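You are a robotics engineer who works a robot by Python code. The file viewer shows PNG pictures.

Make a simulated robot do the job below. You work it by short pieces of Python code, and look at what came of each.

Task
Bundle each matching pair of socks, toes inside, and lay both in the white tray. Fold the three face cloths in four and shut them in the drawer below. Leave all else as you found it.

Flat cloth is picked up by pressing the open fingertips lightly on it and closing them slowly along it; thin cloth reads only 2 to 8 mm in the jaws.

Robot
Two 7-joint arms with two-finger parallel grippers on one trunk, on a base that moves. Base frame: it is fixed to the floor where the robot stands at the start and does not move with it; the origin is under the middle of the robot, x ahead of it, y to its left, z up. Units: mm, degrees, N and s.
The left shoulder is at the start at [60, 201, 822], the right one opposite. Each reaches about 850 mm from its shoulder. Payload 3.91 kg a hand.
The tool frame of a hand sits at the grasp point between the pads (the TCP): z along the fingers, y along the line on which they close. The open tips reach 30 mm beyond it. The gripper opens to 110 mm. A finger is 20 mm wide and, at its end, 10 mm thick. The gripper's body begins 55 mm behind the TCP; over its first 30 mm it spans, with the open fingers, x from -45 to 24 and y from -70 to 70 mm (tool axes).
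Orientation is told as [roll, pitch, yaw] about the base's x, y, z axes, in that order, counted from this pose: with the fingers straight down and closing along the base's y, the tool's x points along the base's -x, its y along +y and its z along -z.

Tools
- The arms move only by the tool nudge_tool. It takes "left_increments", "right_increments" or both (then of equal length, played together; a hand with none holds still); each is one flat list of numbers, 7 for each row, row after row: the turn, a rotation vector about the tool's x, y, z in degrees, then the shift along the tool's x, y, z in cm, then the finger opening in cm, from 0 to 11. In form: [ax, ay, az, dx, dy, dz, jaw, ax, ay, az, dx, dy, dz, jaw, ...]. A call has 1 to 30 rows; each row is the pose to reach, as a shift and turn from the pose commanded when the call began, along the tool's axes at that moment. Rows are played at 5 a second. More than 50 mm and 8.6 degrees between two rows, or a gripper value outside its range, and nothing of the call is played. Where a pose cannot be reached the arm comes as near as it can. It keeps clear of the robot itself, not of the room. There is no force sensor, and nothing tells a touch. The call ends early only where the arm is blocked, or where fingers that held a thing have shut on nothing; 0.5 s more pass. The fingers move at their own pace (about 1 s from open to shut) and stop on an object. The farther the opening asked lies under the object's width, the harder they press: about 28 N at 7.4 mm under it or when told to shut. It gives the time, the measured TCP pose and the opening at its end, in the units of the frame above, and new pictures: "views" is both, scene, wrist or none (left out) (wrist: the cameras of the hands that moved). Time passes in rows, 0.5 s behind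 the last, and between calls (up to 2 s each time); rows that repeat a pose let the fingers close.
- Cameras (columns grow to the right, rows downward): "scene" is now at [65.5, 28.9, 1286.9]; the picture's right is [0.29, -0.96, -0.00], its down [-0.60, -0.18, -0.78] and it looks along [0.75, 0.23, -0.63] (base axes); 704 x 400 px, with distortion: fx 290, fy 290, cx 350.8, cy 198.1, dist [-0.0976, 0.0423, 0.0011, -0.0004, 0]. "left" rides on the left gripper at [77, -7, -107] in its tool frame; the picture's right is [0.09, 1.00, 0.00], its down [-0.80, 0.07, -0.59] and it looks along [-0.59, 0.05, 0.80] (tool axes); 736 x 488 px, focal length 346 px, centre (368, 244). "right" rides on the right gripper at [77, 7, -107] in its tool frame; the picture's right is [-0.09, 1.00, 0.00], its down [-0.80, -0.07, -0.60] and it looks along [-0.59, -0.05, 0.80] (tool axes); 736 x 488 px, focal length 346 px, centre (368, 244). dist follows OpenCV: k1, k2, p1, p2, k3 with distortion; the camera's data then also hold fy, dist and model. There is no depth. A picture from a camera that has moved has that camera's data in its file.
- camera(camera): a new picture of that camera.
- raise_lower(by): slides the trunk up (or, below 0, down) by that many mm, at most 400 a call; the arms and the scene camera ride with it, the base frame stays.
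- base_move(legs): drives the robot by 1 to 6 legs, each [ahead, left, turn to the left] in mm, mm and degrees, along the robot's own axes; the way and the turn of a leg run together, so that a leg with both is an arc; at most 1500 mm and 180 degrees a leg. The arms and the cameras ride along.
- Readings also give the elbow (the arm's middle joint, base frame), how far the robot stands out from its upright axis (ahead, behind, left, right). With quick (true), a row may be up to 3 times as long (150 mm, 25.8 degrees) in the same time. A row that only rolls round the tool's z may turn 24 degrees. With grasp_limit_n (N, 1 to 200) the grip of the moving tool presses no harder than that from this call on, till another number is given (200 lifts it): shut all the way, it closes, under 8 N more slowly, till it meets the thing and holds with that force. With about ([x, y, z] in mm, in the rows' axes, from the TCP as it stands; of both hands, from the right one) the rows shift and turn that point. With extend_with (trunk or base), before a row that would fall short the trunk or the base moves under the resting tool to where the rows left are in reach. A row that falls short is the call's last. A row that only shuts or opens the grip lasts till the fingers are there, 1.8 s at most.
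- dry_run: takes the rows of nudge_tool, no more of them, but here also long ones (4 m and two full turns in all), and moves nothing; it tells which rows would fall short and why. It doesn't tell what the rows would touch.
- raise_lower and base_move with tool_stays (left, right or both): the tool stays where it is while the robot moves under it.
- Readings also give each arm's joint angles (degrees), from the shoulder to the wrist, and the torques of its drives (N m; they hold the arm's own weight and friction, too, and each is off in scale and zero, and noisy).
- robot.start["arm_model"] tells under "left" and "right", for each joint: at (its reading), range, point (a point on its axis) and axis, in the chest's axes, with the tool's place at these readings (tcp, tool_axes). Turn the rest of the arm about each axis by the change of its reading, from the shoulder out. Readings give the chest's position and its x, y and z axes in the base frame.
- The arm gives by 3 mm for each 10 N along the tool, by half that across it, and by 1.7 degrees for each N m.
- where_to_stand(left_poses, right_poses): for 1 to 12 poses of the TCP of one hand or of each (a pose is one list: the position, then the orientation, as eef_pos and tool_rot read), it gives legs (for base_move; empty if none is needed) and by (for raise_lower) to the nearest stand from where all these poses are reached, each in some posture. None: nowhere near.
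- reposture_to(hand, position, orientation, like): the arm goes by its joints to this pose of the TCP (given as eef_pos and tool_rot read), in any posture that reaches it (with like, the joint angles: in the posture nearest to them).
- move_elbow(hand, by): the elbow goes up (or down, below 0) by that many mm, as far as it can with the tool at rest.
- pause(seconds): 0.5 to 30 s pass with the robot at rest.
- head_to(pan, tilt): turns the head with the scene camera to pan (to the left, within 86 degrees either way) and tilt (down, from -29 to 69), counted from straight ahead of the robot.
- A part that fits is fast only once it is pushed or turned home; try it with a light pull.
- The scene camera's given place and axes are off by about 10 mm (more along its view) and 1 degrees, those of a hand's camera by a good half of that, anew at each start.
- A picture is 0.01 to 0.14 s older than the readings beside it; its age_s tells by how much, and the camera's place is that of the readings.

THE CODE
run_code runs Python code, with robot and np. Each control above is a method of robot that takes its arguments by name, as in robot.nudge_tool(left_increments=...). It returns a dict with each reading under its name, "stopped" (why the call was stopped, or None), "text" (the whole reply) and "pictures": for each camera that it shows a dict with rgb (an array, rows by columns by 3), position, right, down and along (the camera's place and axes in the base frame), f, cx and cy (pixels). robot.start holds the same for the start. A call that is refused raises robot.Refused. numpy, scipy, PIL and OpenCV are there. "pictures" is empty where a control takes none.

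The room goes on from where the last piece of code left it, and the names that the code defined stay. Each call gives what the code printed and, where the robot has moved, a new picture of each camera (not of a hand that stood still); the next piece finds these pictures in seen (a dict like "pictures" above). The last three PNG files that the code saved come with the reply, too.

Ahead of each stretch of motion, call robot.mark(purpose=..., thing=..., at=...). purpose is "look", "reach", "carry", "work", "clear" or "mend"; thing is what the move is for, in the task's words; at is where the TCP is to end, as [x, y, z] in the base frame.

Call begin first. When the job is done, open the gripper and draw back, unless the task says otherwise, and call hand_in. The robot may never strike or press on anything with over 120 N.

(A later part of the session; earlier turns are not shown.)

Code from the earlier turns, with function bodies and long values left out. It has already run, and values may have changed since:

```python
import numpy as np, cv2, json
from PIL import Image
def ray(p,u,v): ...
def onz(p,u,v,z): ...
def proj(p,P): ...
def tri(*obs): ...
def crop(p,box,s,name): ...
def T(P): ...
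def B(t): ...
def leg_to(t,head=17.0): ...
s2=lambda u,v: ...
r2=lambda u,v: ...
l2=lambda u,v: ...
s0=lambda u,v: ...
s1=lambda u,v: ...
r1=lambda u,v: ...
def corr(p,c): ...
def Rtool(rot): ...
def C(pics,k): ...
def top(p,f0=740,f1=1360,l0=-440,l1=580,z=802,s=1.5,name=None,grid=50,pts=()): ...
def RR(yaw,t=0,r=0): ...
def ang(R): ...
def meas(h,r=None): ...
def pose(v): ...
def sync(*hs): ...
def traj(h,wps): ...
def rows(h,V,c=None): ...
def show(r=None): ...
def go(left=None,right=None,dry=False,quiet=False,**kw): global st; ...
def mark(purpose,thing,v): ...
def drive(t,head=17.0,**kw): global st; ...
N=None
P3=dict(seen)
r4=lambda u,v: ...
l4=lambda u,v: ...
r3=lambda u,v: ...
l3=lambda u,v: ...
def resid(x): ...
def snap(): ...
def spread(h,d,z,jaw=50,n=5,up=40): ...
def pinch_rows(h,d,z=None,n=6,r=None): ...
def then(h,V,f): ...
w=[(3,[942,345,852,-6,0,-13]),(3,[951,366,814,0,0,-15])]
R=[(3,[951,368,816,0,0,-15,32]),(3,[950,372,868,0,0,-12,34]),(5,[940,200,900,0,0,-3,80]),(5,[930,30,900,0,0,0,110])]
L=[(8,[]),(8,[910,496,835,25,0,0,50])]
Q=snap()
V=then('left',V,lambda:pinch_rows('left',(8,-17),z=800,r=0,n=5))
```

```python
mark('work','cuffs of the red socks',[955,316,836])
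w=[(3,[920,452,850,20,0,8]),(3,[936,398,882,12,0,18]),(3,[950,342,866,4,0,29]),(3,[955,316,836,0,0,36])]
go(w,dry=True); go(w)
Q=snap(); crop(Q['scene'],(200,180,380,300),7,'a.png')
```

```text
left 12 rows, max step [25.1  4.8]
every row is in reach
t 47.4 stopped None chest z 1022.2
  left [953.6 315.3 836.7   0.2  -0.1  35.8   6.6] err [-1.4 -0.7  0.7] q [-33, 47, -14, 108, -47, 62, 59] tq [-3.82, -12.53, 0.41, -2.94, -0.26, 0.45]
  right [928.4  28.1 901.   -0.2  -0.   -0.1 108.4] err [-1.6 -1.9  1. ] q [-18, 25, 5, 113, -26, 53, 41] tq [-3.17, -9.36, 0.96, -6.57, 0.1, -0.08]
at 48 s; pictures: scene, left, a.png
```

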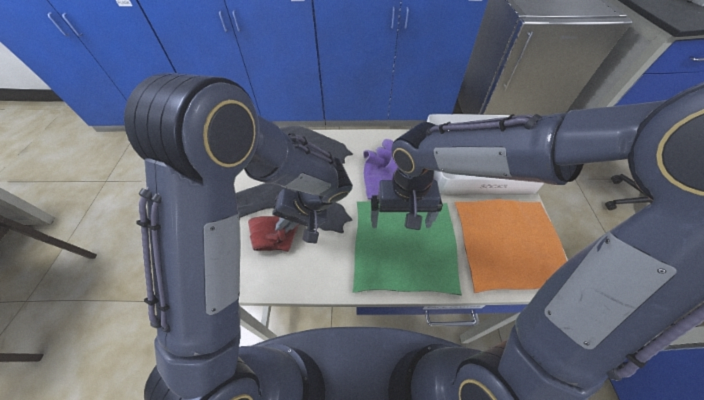

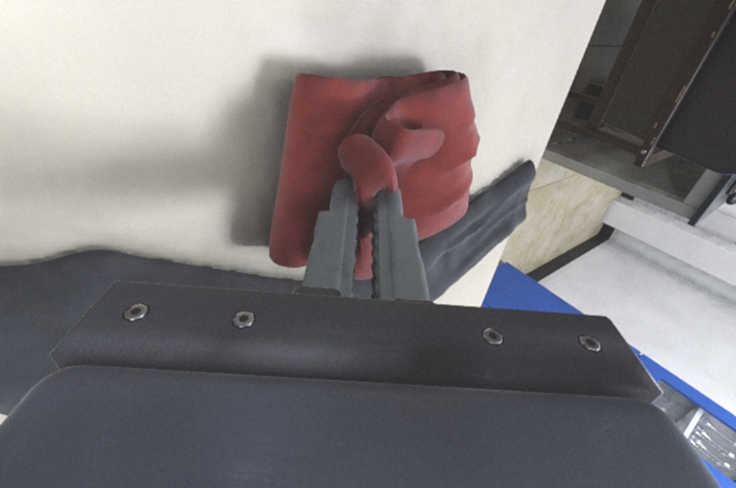

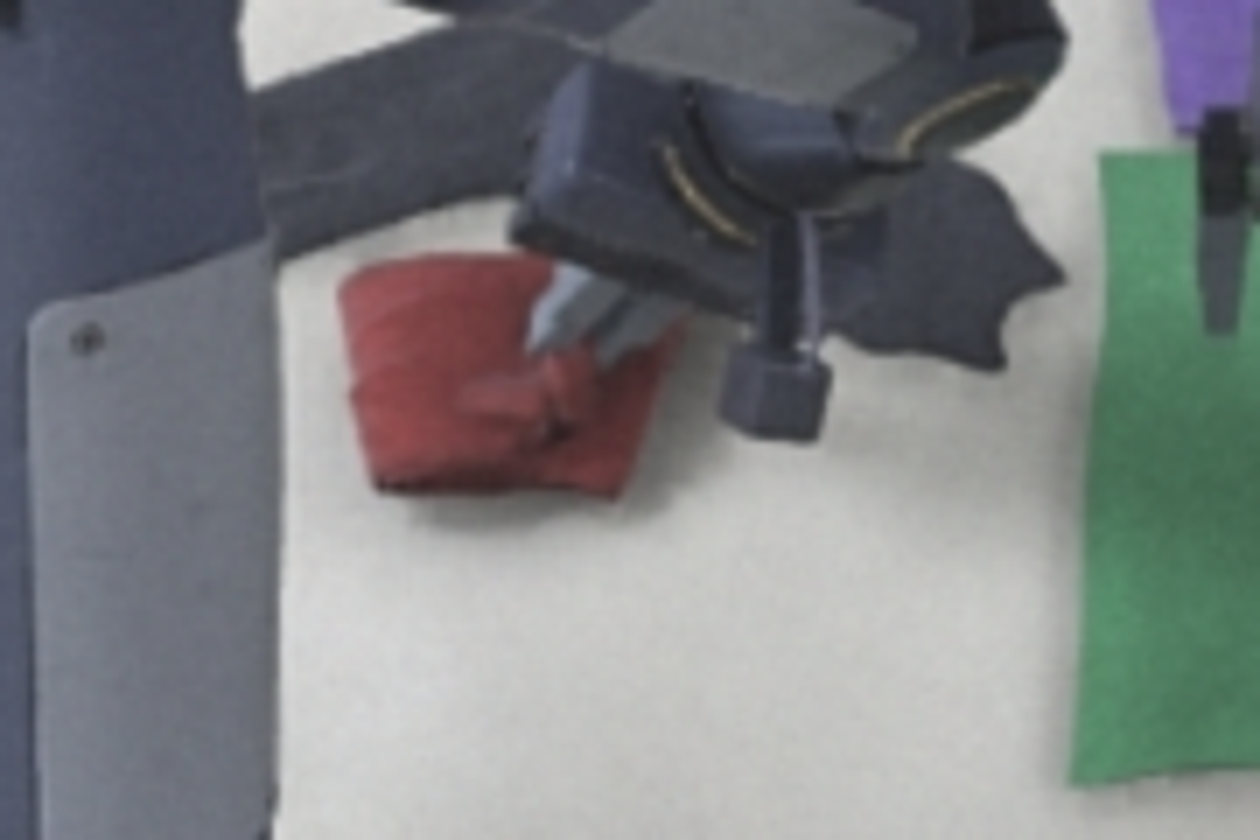

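```python
mark('work','cuffs of the red socks',[950,292,828])
go([(4,[950,291,827,-4,0,38])])
Q=snap(); crop(Q['scene'],(200,180,380,300),7,'a.png'); crop(Q['left'],(230,40,540,300),3.5,'b.png')
```

```text
t 49.7 stopped None chest z 1022.2
  left [948.7 290.7 827.7  -3.9  -0.2  38.    6.6] err [-1.3 -0.3  0.7] q [-37, 51, -13, 108, -48, 62, 61] tq [-3.73, -12.11, 0.08, -2.49, -0.29, 0.48]
  right [928.5  28.  901.   -0.2  -0.   -0.1 108.4] err [-1.5 -2.   1. ] q [-18, 25, 5, 113, -26, 53, 41] tq [-2.76, -9.4, 0.89, -6.49, 0.04, -0.07]
at 50 s; pictures: scene, left, a.png, b.png
```

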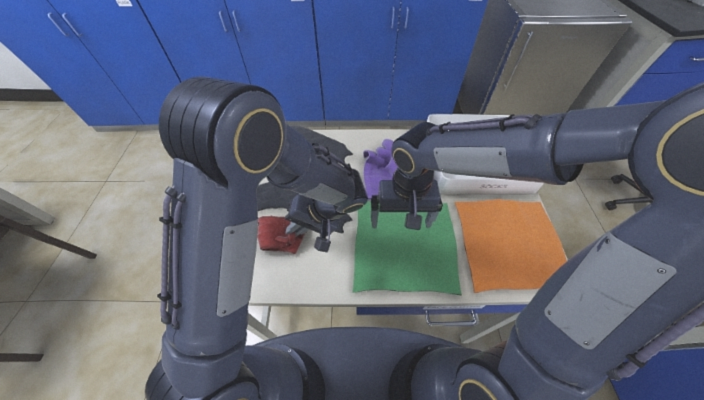

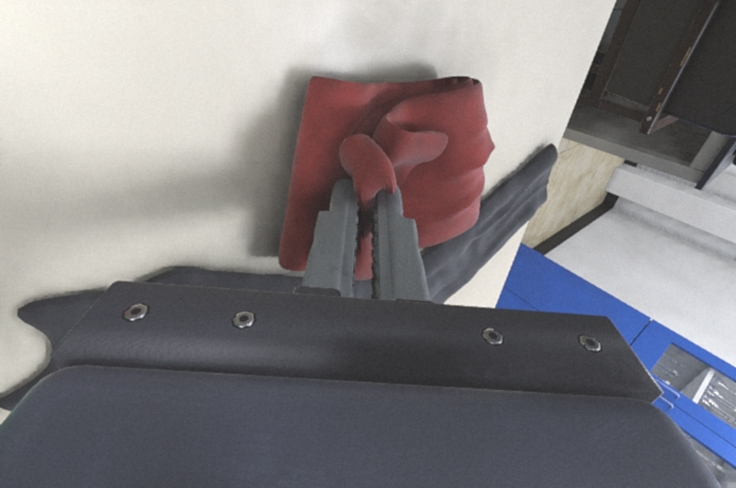

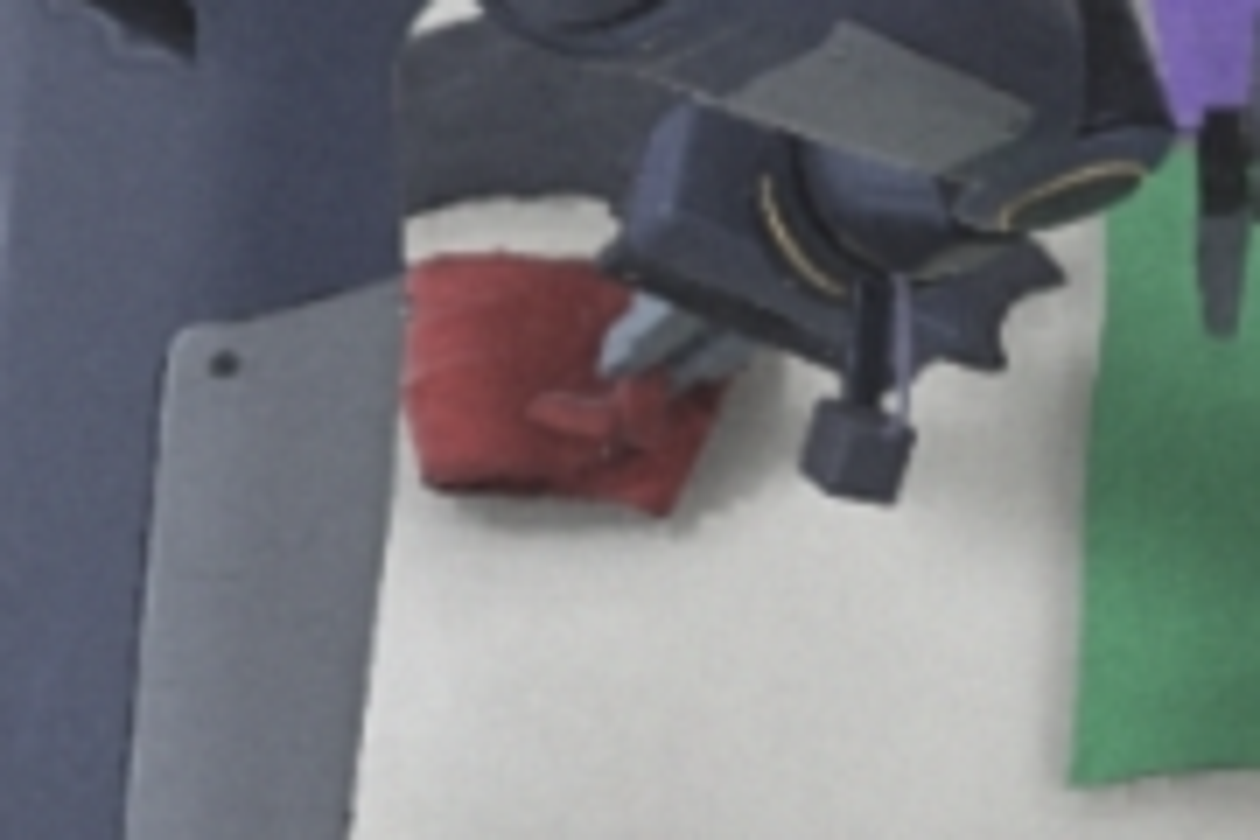

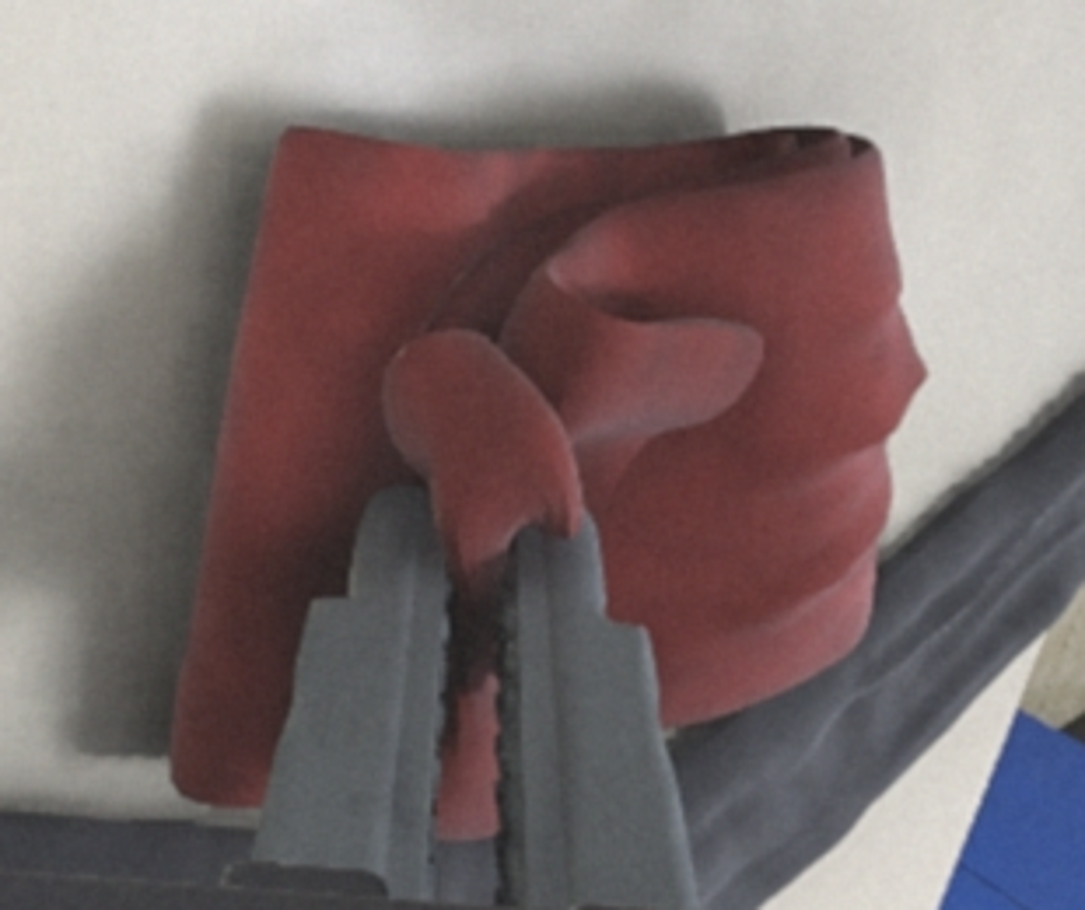

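```python
mark('clear','red socks',[900,330,930])
w=[(3,[950,287,832,-4,0,32,30]),(3,[950,268,830,-4,0,14,30]),(3,[950,243,830,-4,0,2,30]),(3,[945,238,872,-2,0,0,40]),(4,[940,330,925,0,0,0,50])]
go(w)
Q=snap(); top(Q['left'],860,1060,200,420,z=820,s=4,grid=20,name='a.png');None
```

```text
t 54.3 stopped None chest z 1022.2
  left [938.3 329.8 926.    0.   -0.1  -0.1  50.4] err [-1.7 -0.2  1. ] q [-8, 16, 1, 112, -24, 57, 22] tq [-2.63, -8.88, 2.12, -5.33, 0.13, 0.05]
  right [928.4  28.6 901.   -0.2  -0.   -0.1 108.4] err [-1.6 -1.4  1. ] q [-18, 25, 5, 113, -26, 53, 41] tq [-2.77, -9.78, 0.8, -6.59, 0.02, -0.06]
at 54 s; pictures: scene, left, a.png
```

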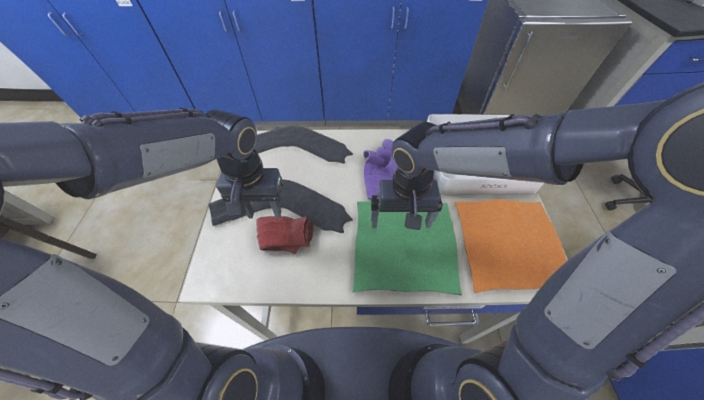

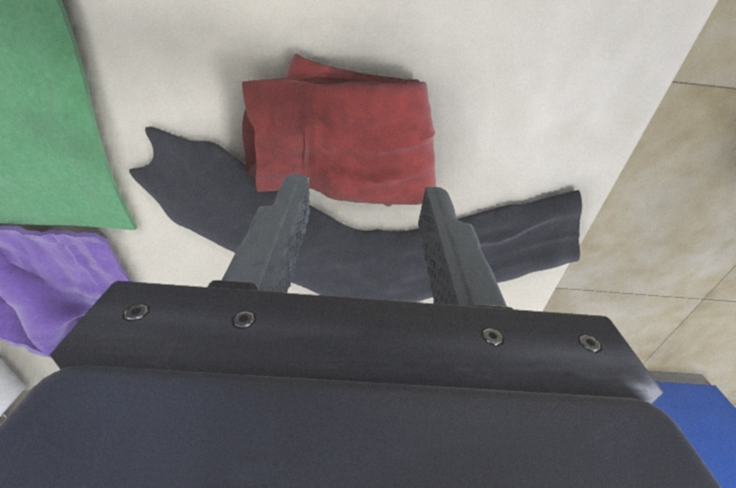

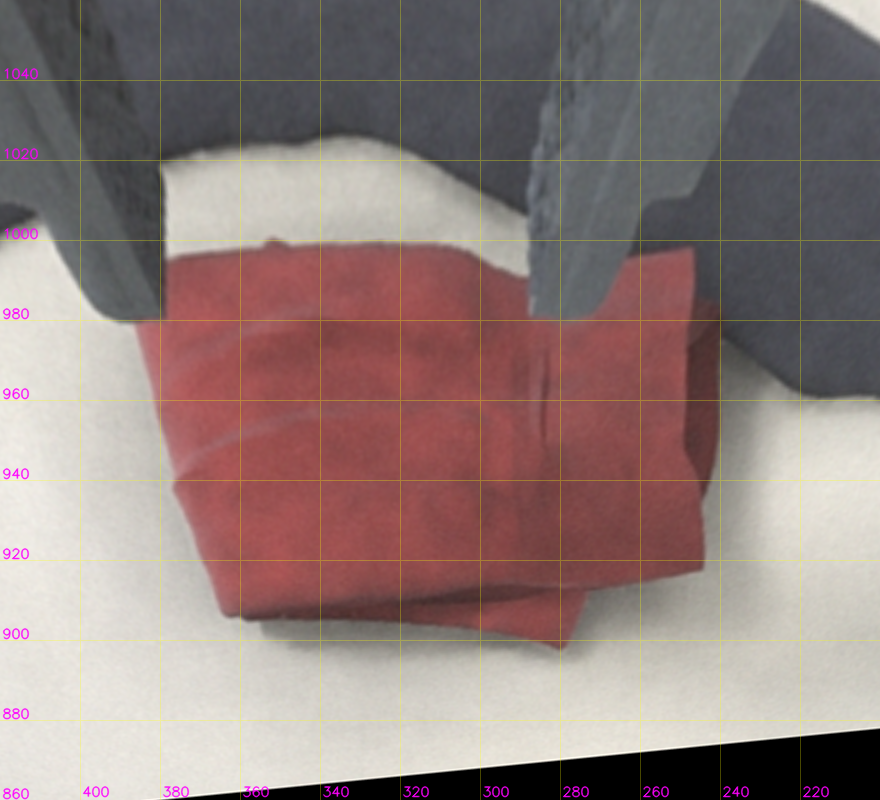

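```python
for z in (870,880,890):
    Image.fromarray(np.hstack([top(C(P3,'scene'),1040,1400,-440,-70,z=z,s=2,grid=20),top(C(P3,'right'),1040,1400,-440,-70,z=z,s=2,grid=20)])).save({870:'a.png',880:'b.png',890:'c.png'}[z])
import os; os.remove('a.png'); os.remove('c.png')
```

```text
at 54 s; pictures: b.png
```

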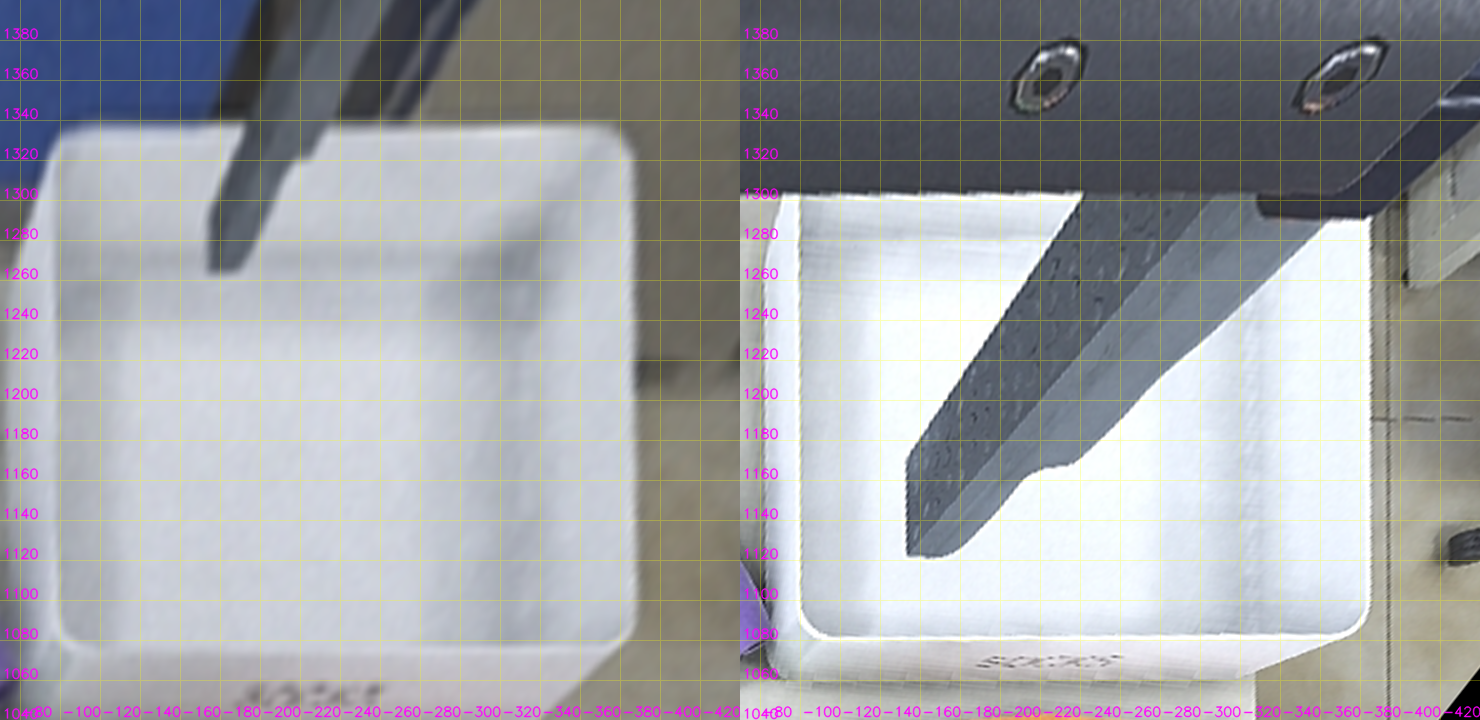

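```python
mark('reach','red bundle',[954,325,845])
L=[(10,[1150,540,900,15,10,0,50])]
R=[(9,[945,220,895,62,0,0,110]),(6,[954,325,850,90,0,0,110])]
go(L,R,dry=True); go(L,R)
Q=snap(); top(Q['right'],860,1060,200,420,z=812,s=4,grid=20,name='a.png',pts=[(meas('right')[0]+a,meas('right')[1]+b) for a in (-65,-55,55,65) for b in (-10,10)]);None
```

```text
left 15 rows, max step [43.5  2.7]
right 15 rows, max step [28.2  9.2]
every row is in reach
right 15 rows, max step [28.2  9.2]
Traceback (most recent call last):
  File "code31", line 4, in <module>
    go(L,R,dry=True); go(L,R)
                      ~~^^^^^
  File "code11", line 45, in go
    st=robot.nudge_tool(**A,**kw)
Refused: row 5 steps farther than a row can; nothing moved
at 54 s; pictures: scene
```

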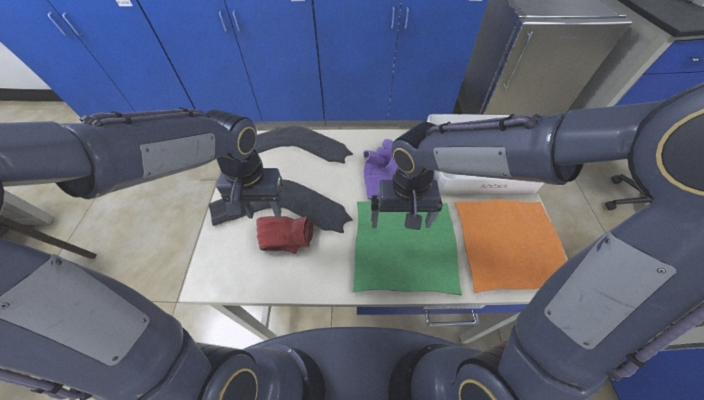

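```python
R=[(10,[945,220,895,60,0,0,110]),(6,[954,325,850,90,0,0,110])]
go(L,R)
Q=snap(); top(Q['right'],860,1060,200,420,z=812,s=4,grid=20,name='a.png',pts=[(meas('right')[0]+a,meas('right')[1]+b) for a in (-65,-55,55,65) for b in (-10,10)]);None
```

```text
t 58.6 stopped None chest z 1021.9
  left [1148.4  539.2  901.3   14.9    9.8   -0.2   50.4] err [-1.6 -0.8  1.3] q [14, 41, -3, 64, -19, 60, 4] tq [-5.1, -17.43, 1.28, -5.9, 0.01, -0.22]
  right [952.4 323.9 850.6  90.    0.1   0.  108.4] err [-1.6 -1.1  0.6] q [-34, 67, 26, 71, -40, 68, -18] tq [-4.0, -18.12, 2.54, -6.38, -0.01, -0.06]
at 59 s; pictures: scene, right, left, a.png
```

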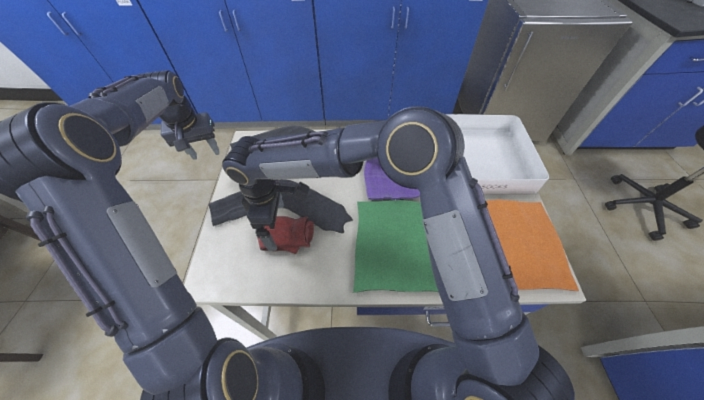

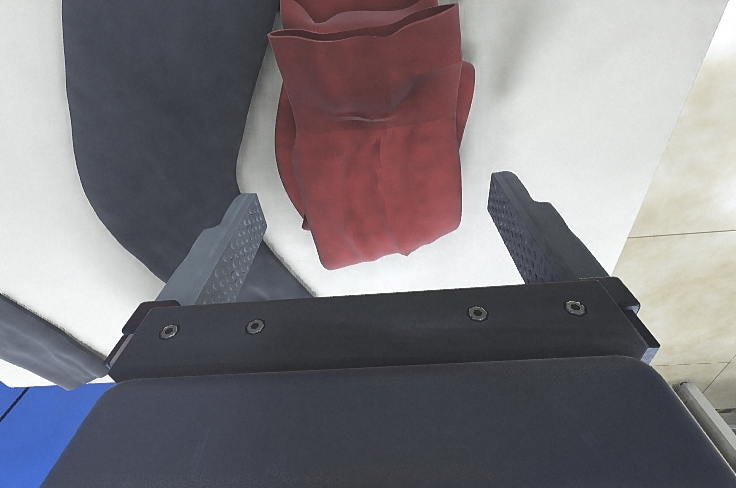

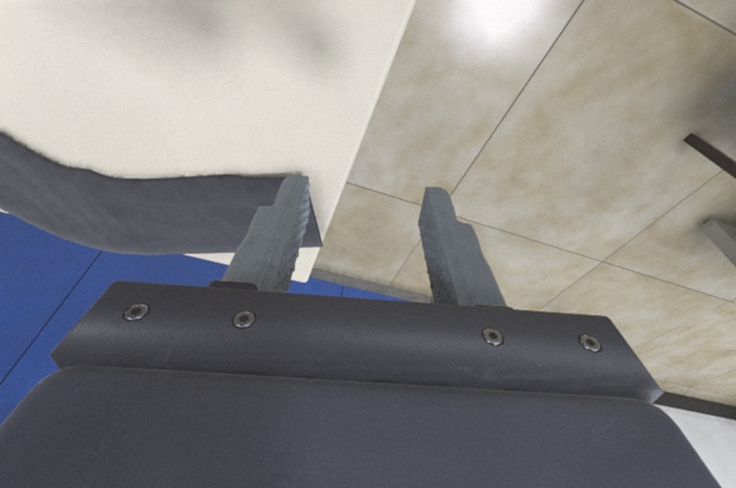

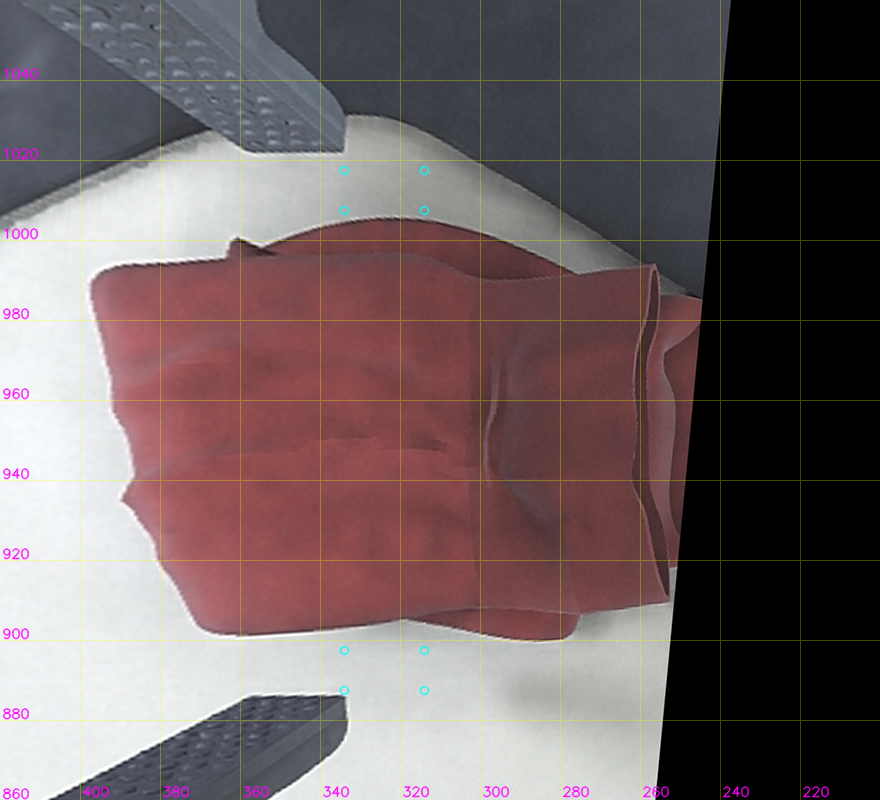

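```python
mark('reach','red bundle',[957,325,801])
go(right=[(5,[958,325,799.8]),(1,[]),(1,[N,N,N,N,N,N,55]),(1,[N,N,N,N,N,N,0])],grasp_limit_n=15)
Q=snap(); crop(Q['scene'],(200,180,380,300),6,'a.png')
```

```text
t 64.6 stopped None chest z 1021.9
  left [1148.4  539.4  901.3   14.9    9.8   -0.2   50.4] err [-1.6 -0.6  1.3] q [15, 41, -3, 64, -19, 60, 4] tq [-4.83, -16.94, 1.47, -5.92, 0.09, -0.26]
  right [956.6 324.1 801.1  90.   -0.1   0.2  22.4] err [-1.4 -0.9  1.3] q [-34, 72, 24, 71, -42, 63, -18] tq [-3.97, -16.69, 1.49, -5.72, 0.1, -0.08]
at 65 s; pictures: scene, right, a.png
```

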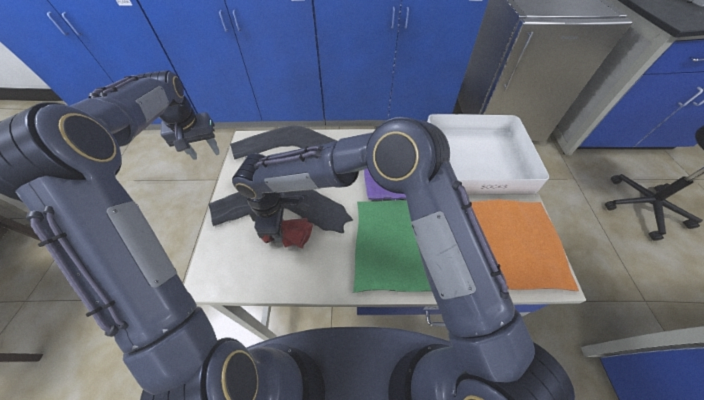

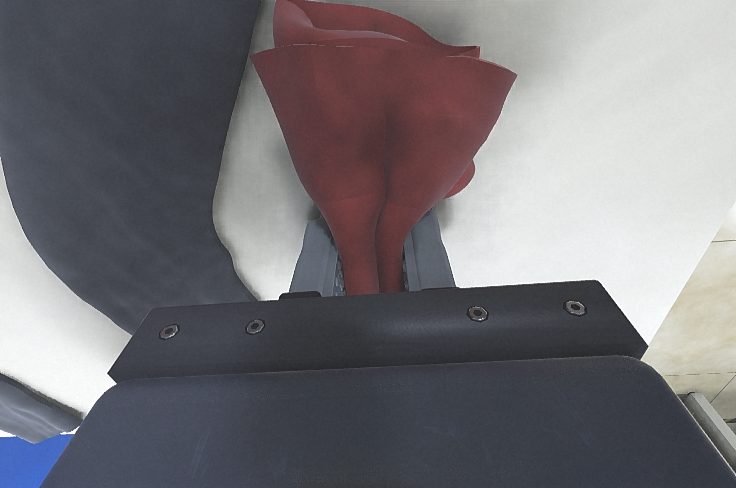

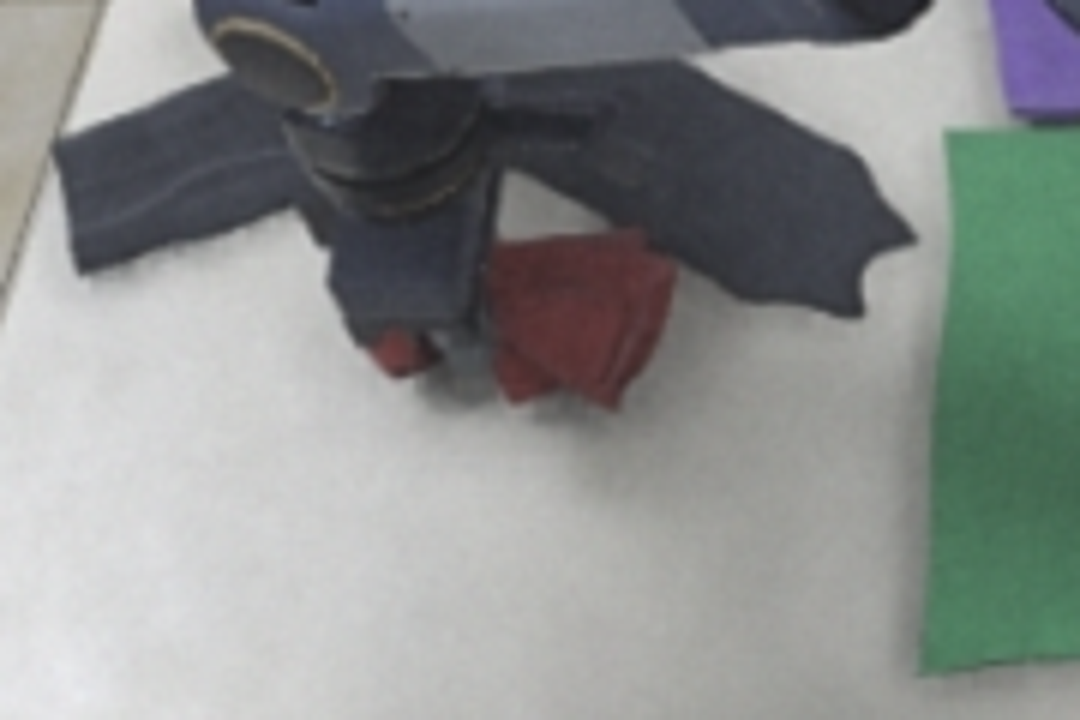

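```python
mark('carry','red bundle',[1205,-300,850])
w=[(4,[962,305,890,86,0,0]),(8,[1070,30,950,45,5,0]),(8,[1185,-265,935,6,12,0]),(5,[1205,-298,845,0,7,0])]
go(right=w,dry=True); go(right=w)
```

```text
right 25 rows, max step [48.3  6.3]
every row is in reach
t 71.2 stopped None chest z 1022.4
  left [1148.4  538.4  901.7   14.9    9.8   -0.2   50.4] err [-1.6 -1.6  1.7] q [15, 41, -3, 64, -18, 60, 4] tq [-5.02, -16.95, 1.58, -6.3, 0.09, -0.25]
  right [1203.7 -298.8  845.6    0.1    7.     0.1   16.6] err [-1.3 -0.8  0.6] q [21, 60, 6, 38, -23, 71, -14] tq [-5.5, -21.31, 0.38, -7.67, 0.05, -0.23]
at 71 s; pictures: scene, right
```

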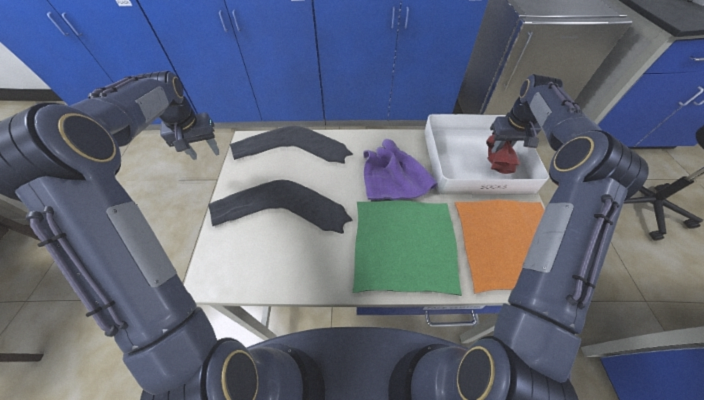

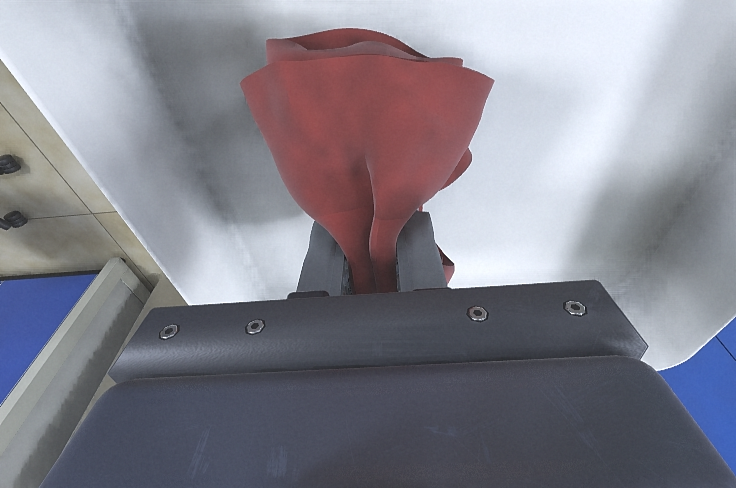

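```python
mark('carry','red bundle',[1207,-298,808])
go(right=[(4,[1208,-298,807.5,0,4,0])],quiet=True)
mark('clear','red bundle',[1180,-270,930])
go(right=[(5,[1208,-298,809,0,4,0,100]),(1,[]),(6,[1192,-290,925,0,10,0,100])])
Q=snap(); crop(Q['scene'],(420,105,560,205),8,'a.png')
```

```text
t 76.4 stopped None chest z 1022.4
  left [1148.4  538.5  901.7   14.9    9.8   -0.2   50.4] err [-1.6 -1.5  1.7] q [15, 41, -3, 64, -18, 60, 4] tq [-4.79, -17.01, 1.33, -6.25, 0.06, -0.31]
  right [1190.3 -290.4  926.5   -0.1   10.1    0.    99.8] err [-1.7 -0.4  1.5] q [18, 49, 6, 45, -22, 72, -13] tq [-4.69, -18.49, 1.11, -8.26, 0.17, -0.17]
at 76 s; pictures: scene, right, a.png
```

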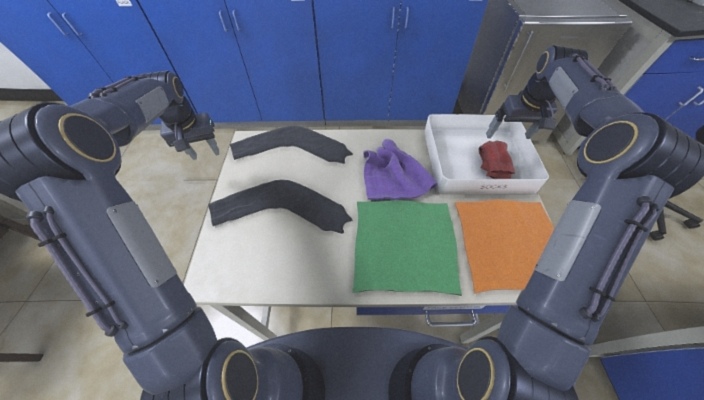

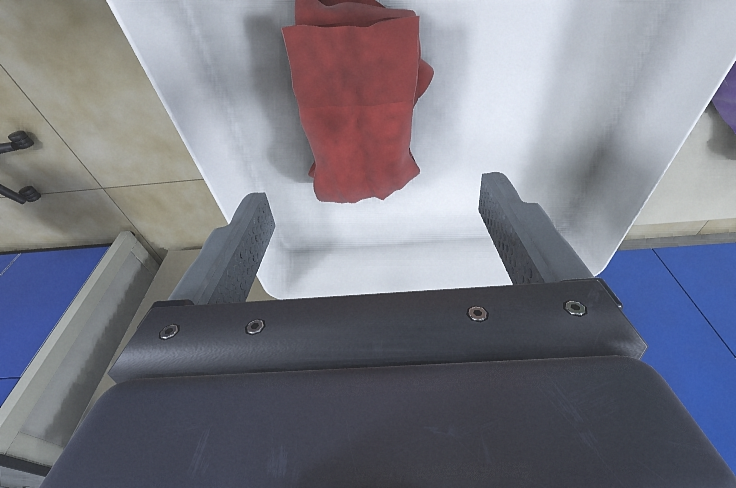

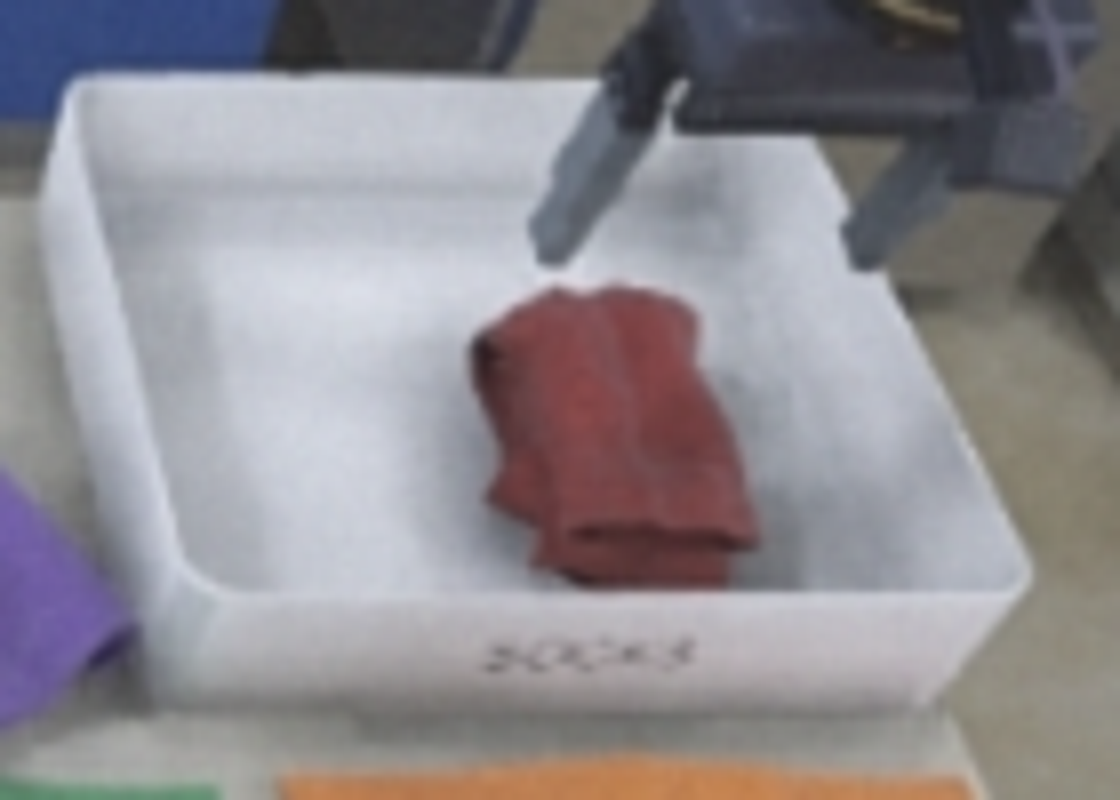

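```python
mark('reach','grey sock',[1275,486,830])
L=[(6,[]),(12,[1275,486,828,25,16,0,50])]
R=[(12,[1215,90,935,-10,24,0,55]),(6,[1247,198,830,-15,23,0,50])]
go(L,R,dry=True); go(L,R,grasp_limit_n=200)
Q=snap()
def tips(h,w=None):
    v=meas(h); R=RR(*v[3:6]); w=(v[6] if w is None else w)/2
    return [T(B(v[:3])+R@np.array([a,b,0])) for a in (-10,10) for b in (-w-10,-w,w,w+10)]
Image.fromarray(np.hstack([top(Q['left'],1180,1350,410,570,z=802,s=4,grid=20,pts=tips('left')),top(Q['right'],1180,1350,110,280,z=802,s=4,grid=20,pts=tips('right'))])).save('a.png')
```

```text
left 18 rows, max step [19.   1.4]
right 18 rows, max step [43.  2.]
every row is in reach
t 81.1 stopped None chest z 1021.4
  left [1273.8  485.5  828.8   24.9   15.8   -0.2   50.4] err [-1.2 -0.5  0.8] q [8, 67, -7, 33, -19, 61, 19] tq [-6.61, -20.37, 0.46, -7.0, 0.01, -0.36]
  right [1246.   197.5  831.1  -15.    23.    -0.1   50.8] err [-1.  -0.5  1.1] q [-28, 82, -3, 32, -34, 62, 54] tq [-5.06, -20.95, -0.21, -9.11, -0.19, -0.22]
at 81 s; pictures: scene, right, left, a.png
```

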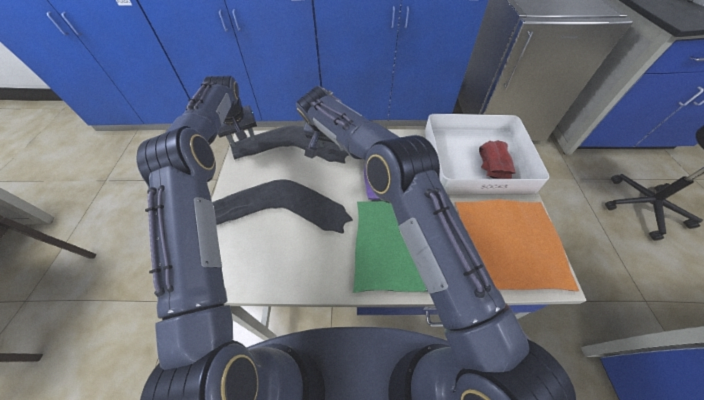

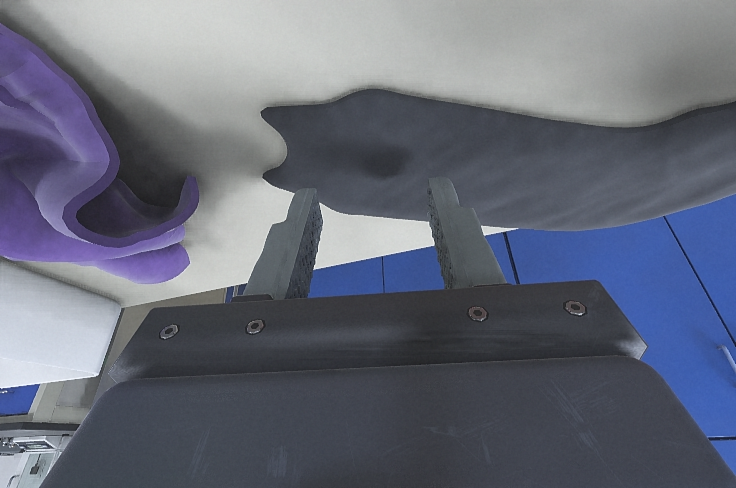

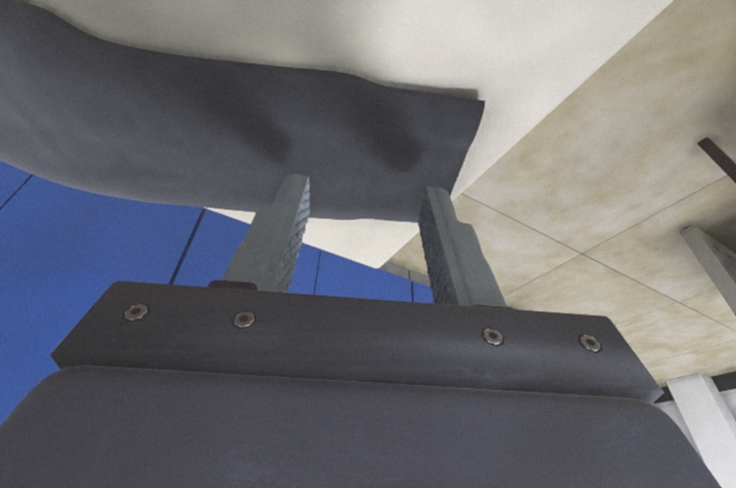

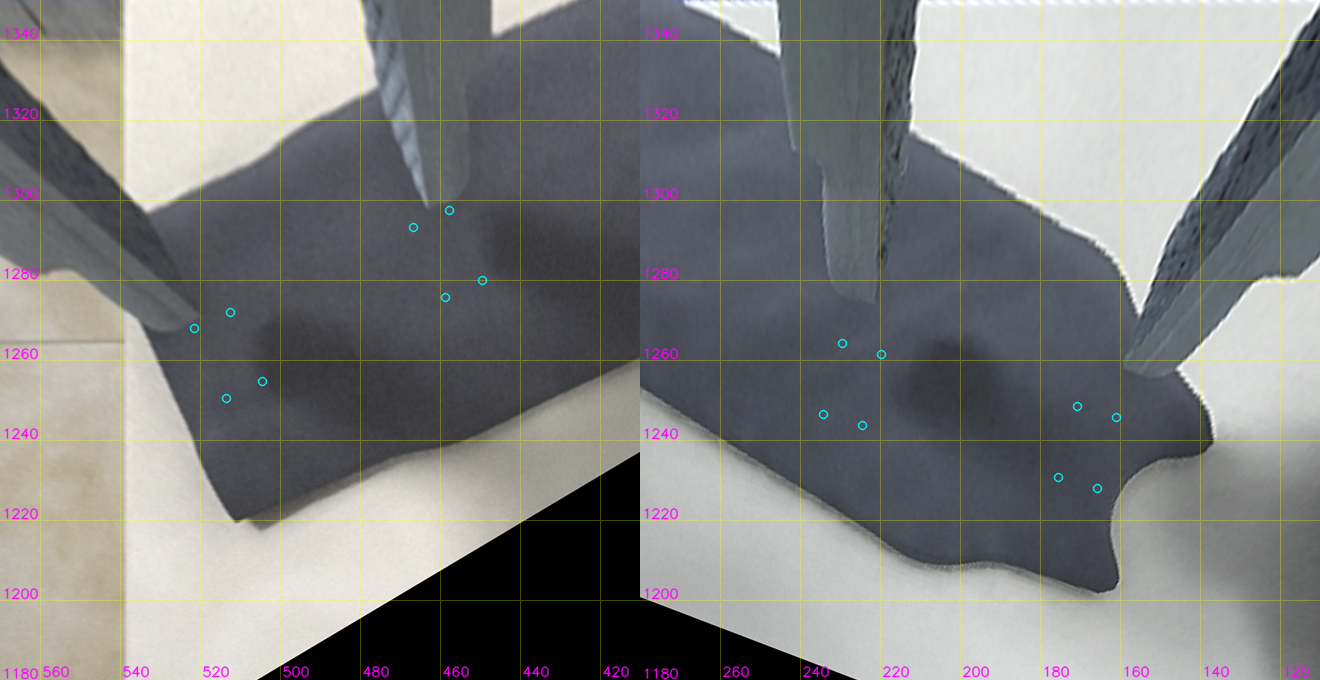

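```python
mark('reach','grey sock',[1288,470,805])
VL=traj('left',[(4,[1280,488,801.2]),(1,[])]); VL=then('left',VL,lambda:pinch_rows('left',(8.5,-18),z=801.8))
VR=traj('right',[(4,[1254,198,802]),(1,[])]); VR=then('right',VR,lambda:pinch_rows('right',(5,19),z=802.6))
go(VL,VR,dry=True); go(VL,VR)
```

```text
left 12 rows, max step [9.4 0. ]
right 12 rows, max step [9.9 0. ]
every row is in reach
t 83.8 stopped None chest z 1021.4
  left [1287.6  470.8  805.1   24.9   16.3   -0.1    4.5] err [-0.9  0.8  3.3] q [8, 73, -7, 27, -19, 62, 20] tq [-6.84, -18.15, 0.72, -5.4, 0.27, -0.19]
  right [1258.6  216.2  806.1  -15.2   23.2    0.     4. ] err [-0.4 -0.8  3.5] q [-28, 92, -3, 15, -33, 67, 51] tq [-5.17, -18.98, -0.07, -7.83, 0.16, -0.1]
at 84 s; pictures: scene, right, left
```

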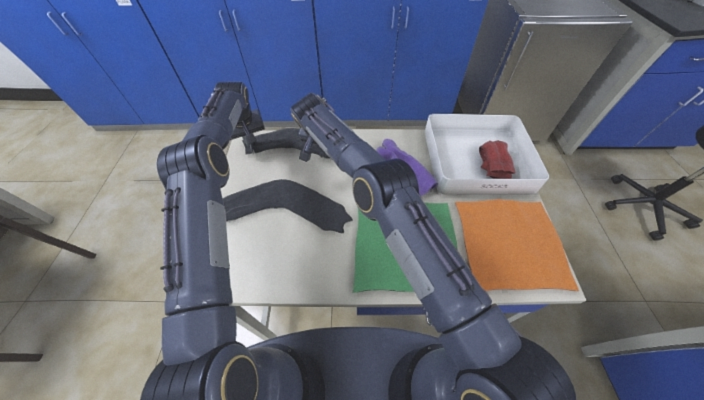

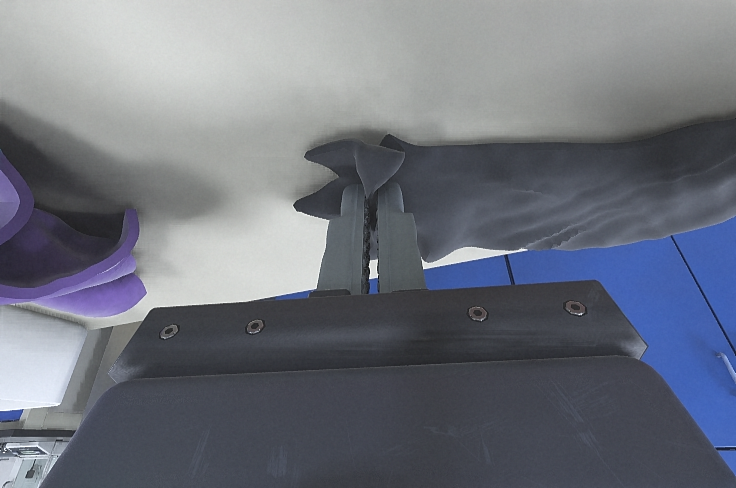

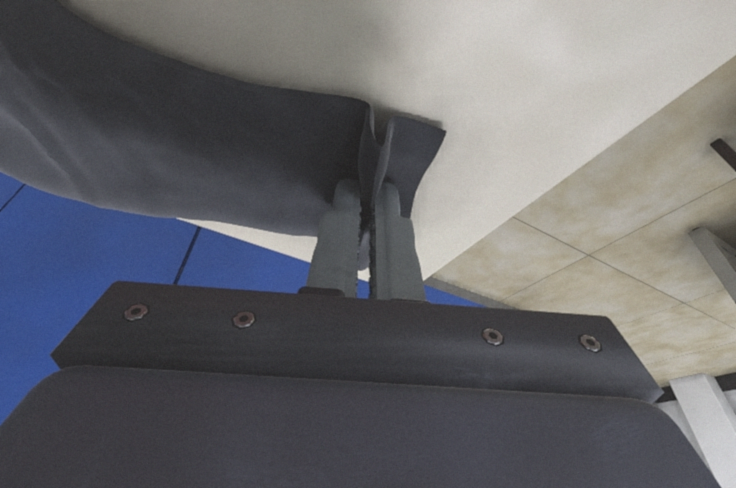

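```python
mark('carry','grey sock',[1049,469,809])
L=[(4,[1250,472,862]),(4,[1150,473,885]),(3,[1082,473,868]),(3,[1054,476,830]),(3,[1049.5,469,807.6])]
R=[(4,[1221,213,862]),(4,[1121,212,885]),(3,[1053,212,868]),(3,[1025,209,831]),(3,[1020,217,809])]
go(L,R,dry=True); go(L,R)
```

```text
left 17 rows, max step [29.  0.]
right 17 rows, max step [29.1  0. ]
every row is in reach
t 87.8 stopped None chest z 1021.5
  left [1047.8  468.6  808.8   24.9   16.1   -0.1    4.5] err [-1.7 -0.4  1.2] q [0, 35, -19, 104, -29, 23, 33] tq [-3.62, -13.1, 0.88, -4.24, 0.09, -0.18]
  right [1018.5  215.9  810.4  -15.1   23.1    0.     4. ] err [-1.5 -1.1  1.4] q [-51, 60, -12, 93, -42, 37, 91] tq [-3.15, -15.46, -0.76, -6.77, -0.15, -0.12]
at 88 s; pictures: scene, right, left
```

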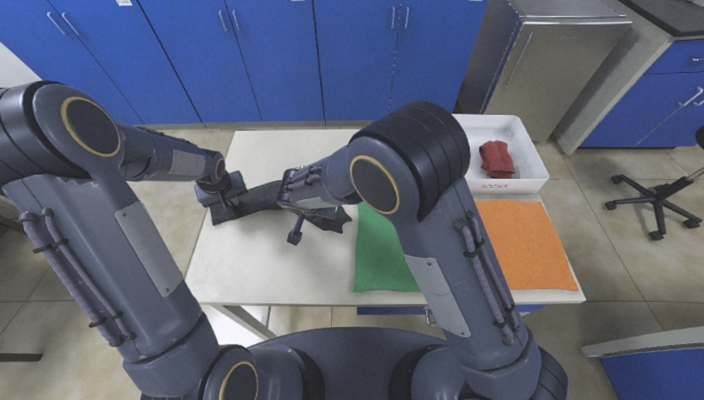

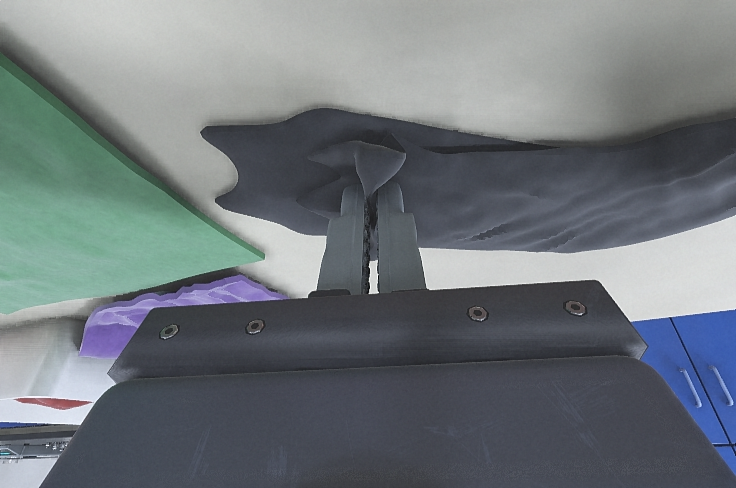

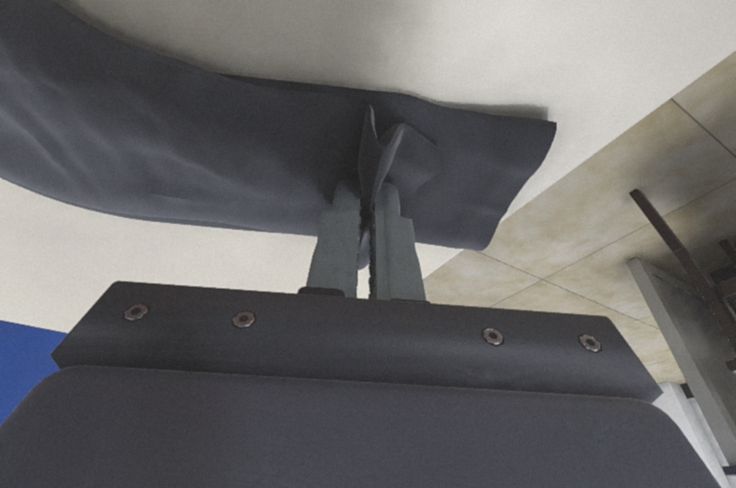

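```python
mark('clear','grey sock',[1003,192,840])
VL=spread('left',(-9.3,20),805.7,up=25); VR=spread('right',(-5.7,-21),807.2,up=25)
VL=then('left',VL,lambda:traj('left',[(3,[1036,470,868,18,10,0,52]),(7,[1015,280,878,-18,0,0,56]),(4,[1003,194,840,-30,0,0,56])]))
VR=then('right',VR,lambda:traj('right',[(3,[1000,150,880,-8,16,0,70]),(7,[970,-30,905,20,0,0,110])]))
go(VL,VR,dry=True); go(VL,VR)
Q=snap(); top(Q['left'],920,1150,110,380,z=804,s=4,grid=20,name='a.png',pts=tips('left'));None
```

```text
left 23 rows, max step [33.1  6.2]
right 23 rows, max step [35.3  6.2]
every row is in reach
t 93.5 stopped None chest z 1022.0
  left [1002.3  194.3  840.6  -29.9    0.    -0.2   56.3] err [-0.7  0.3  0.6] q [-16, 43, 6, 99, -30, 50, 12] tq [-3.96, -13.42, 2.55, -4.4, 0.13, -0.03]
  right [968.7 -30.6 906.1  20.2  -0.1   0.1 108.5] err [-1.3 -0.6  1.1] q [-8, 25, 6, 107, -27, 56, 10] tq [-3.05, -10.08, 1.05, -6.76, -0.05, -0.06]
at 94 s; pictures: scene, right, left, a.png
```

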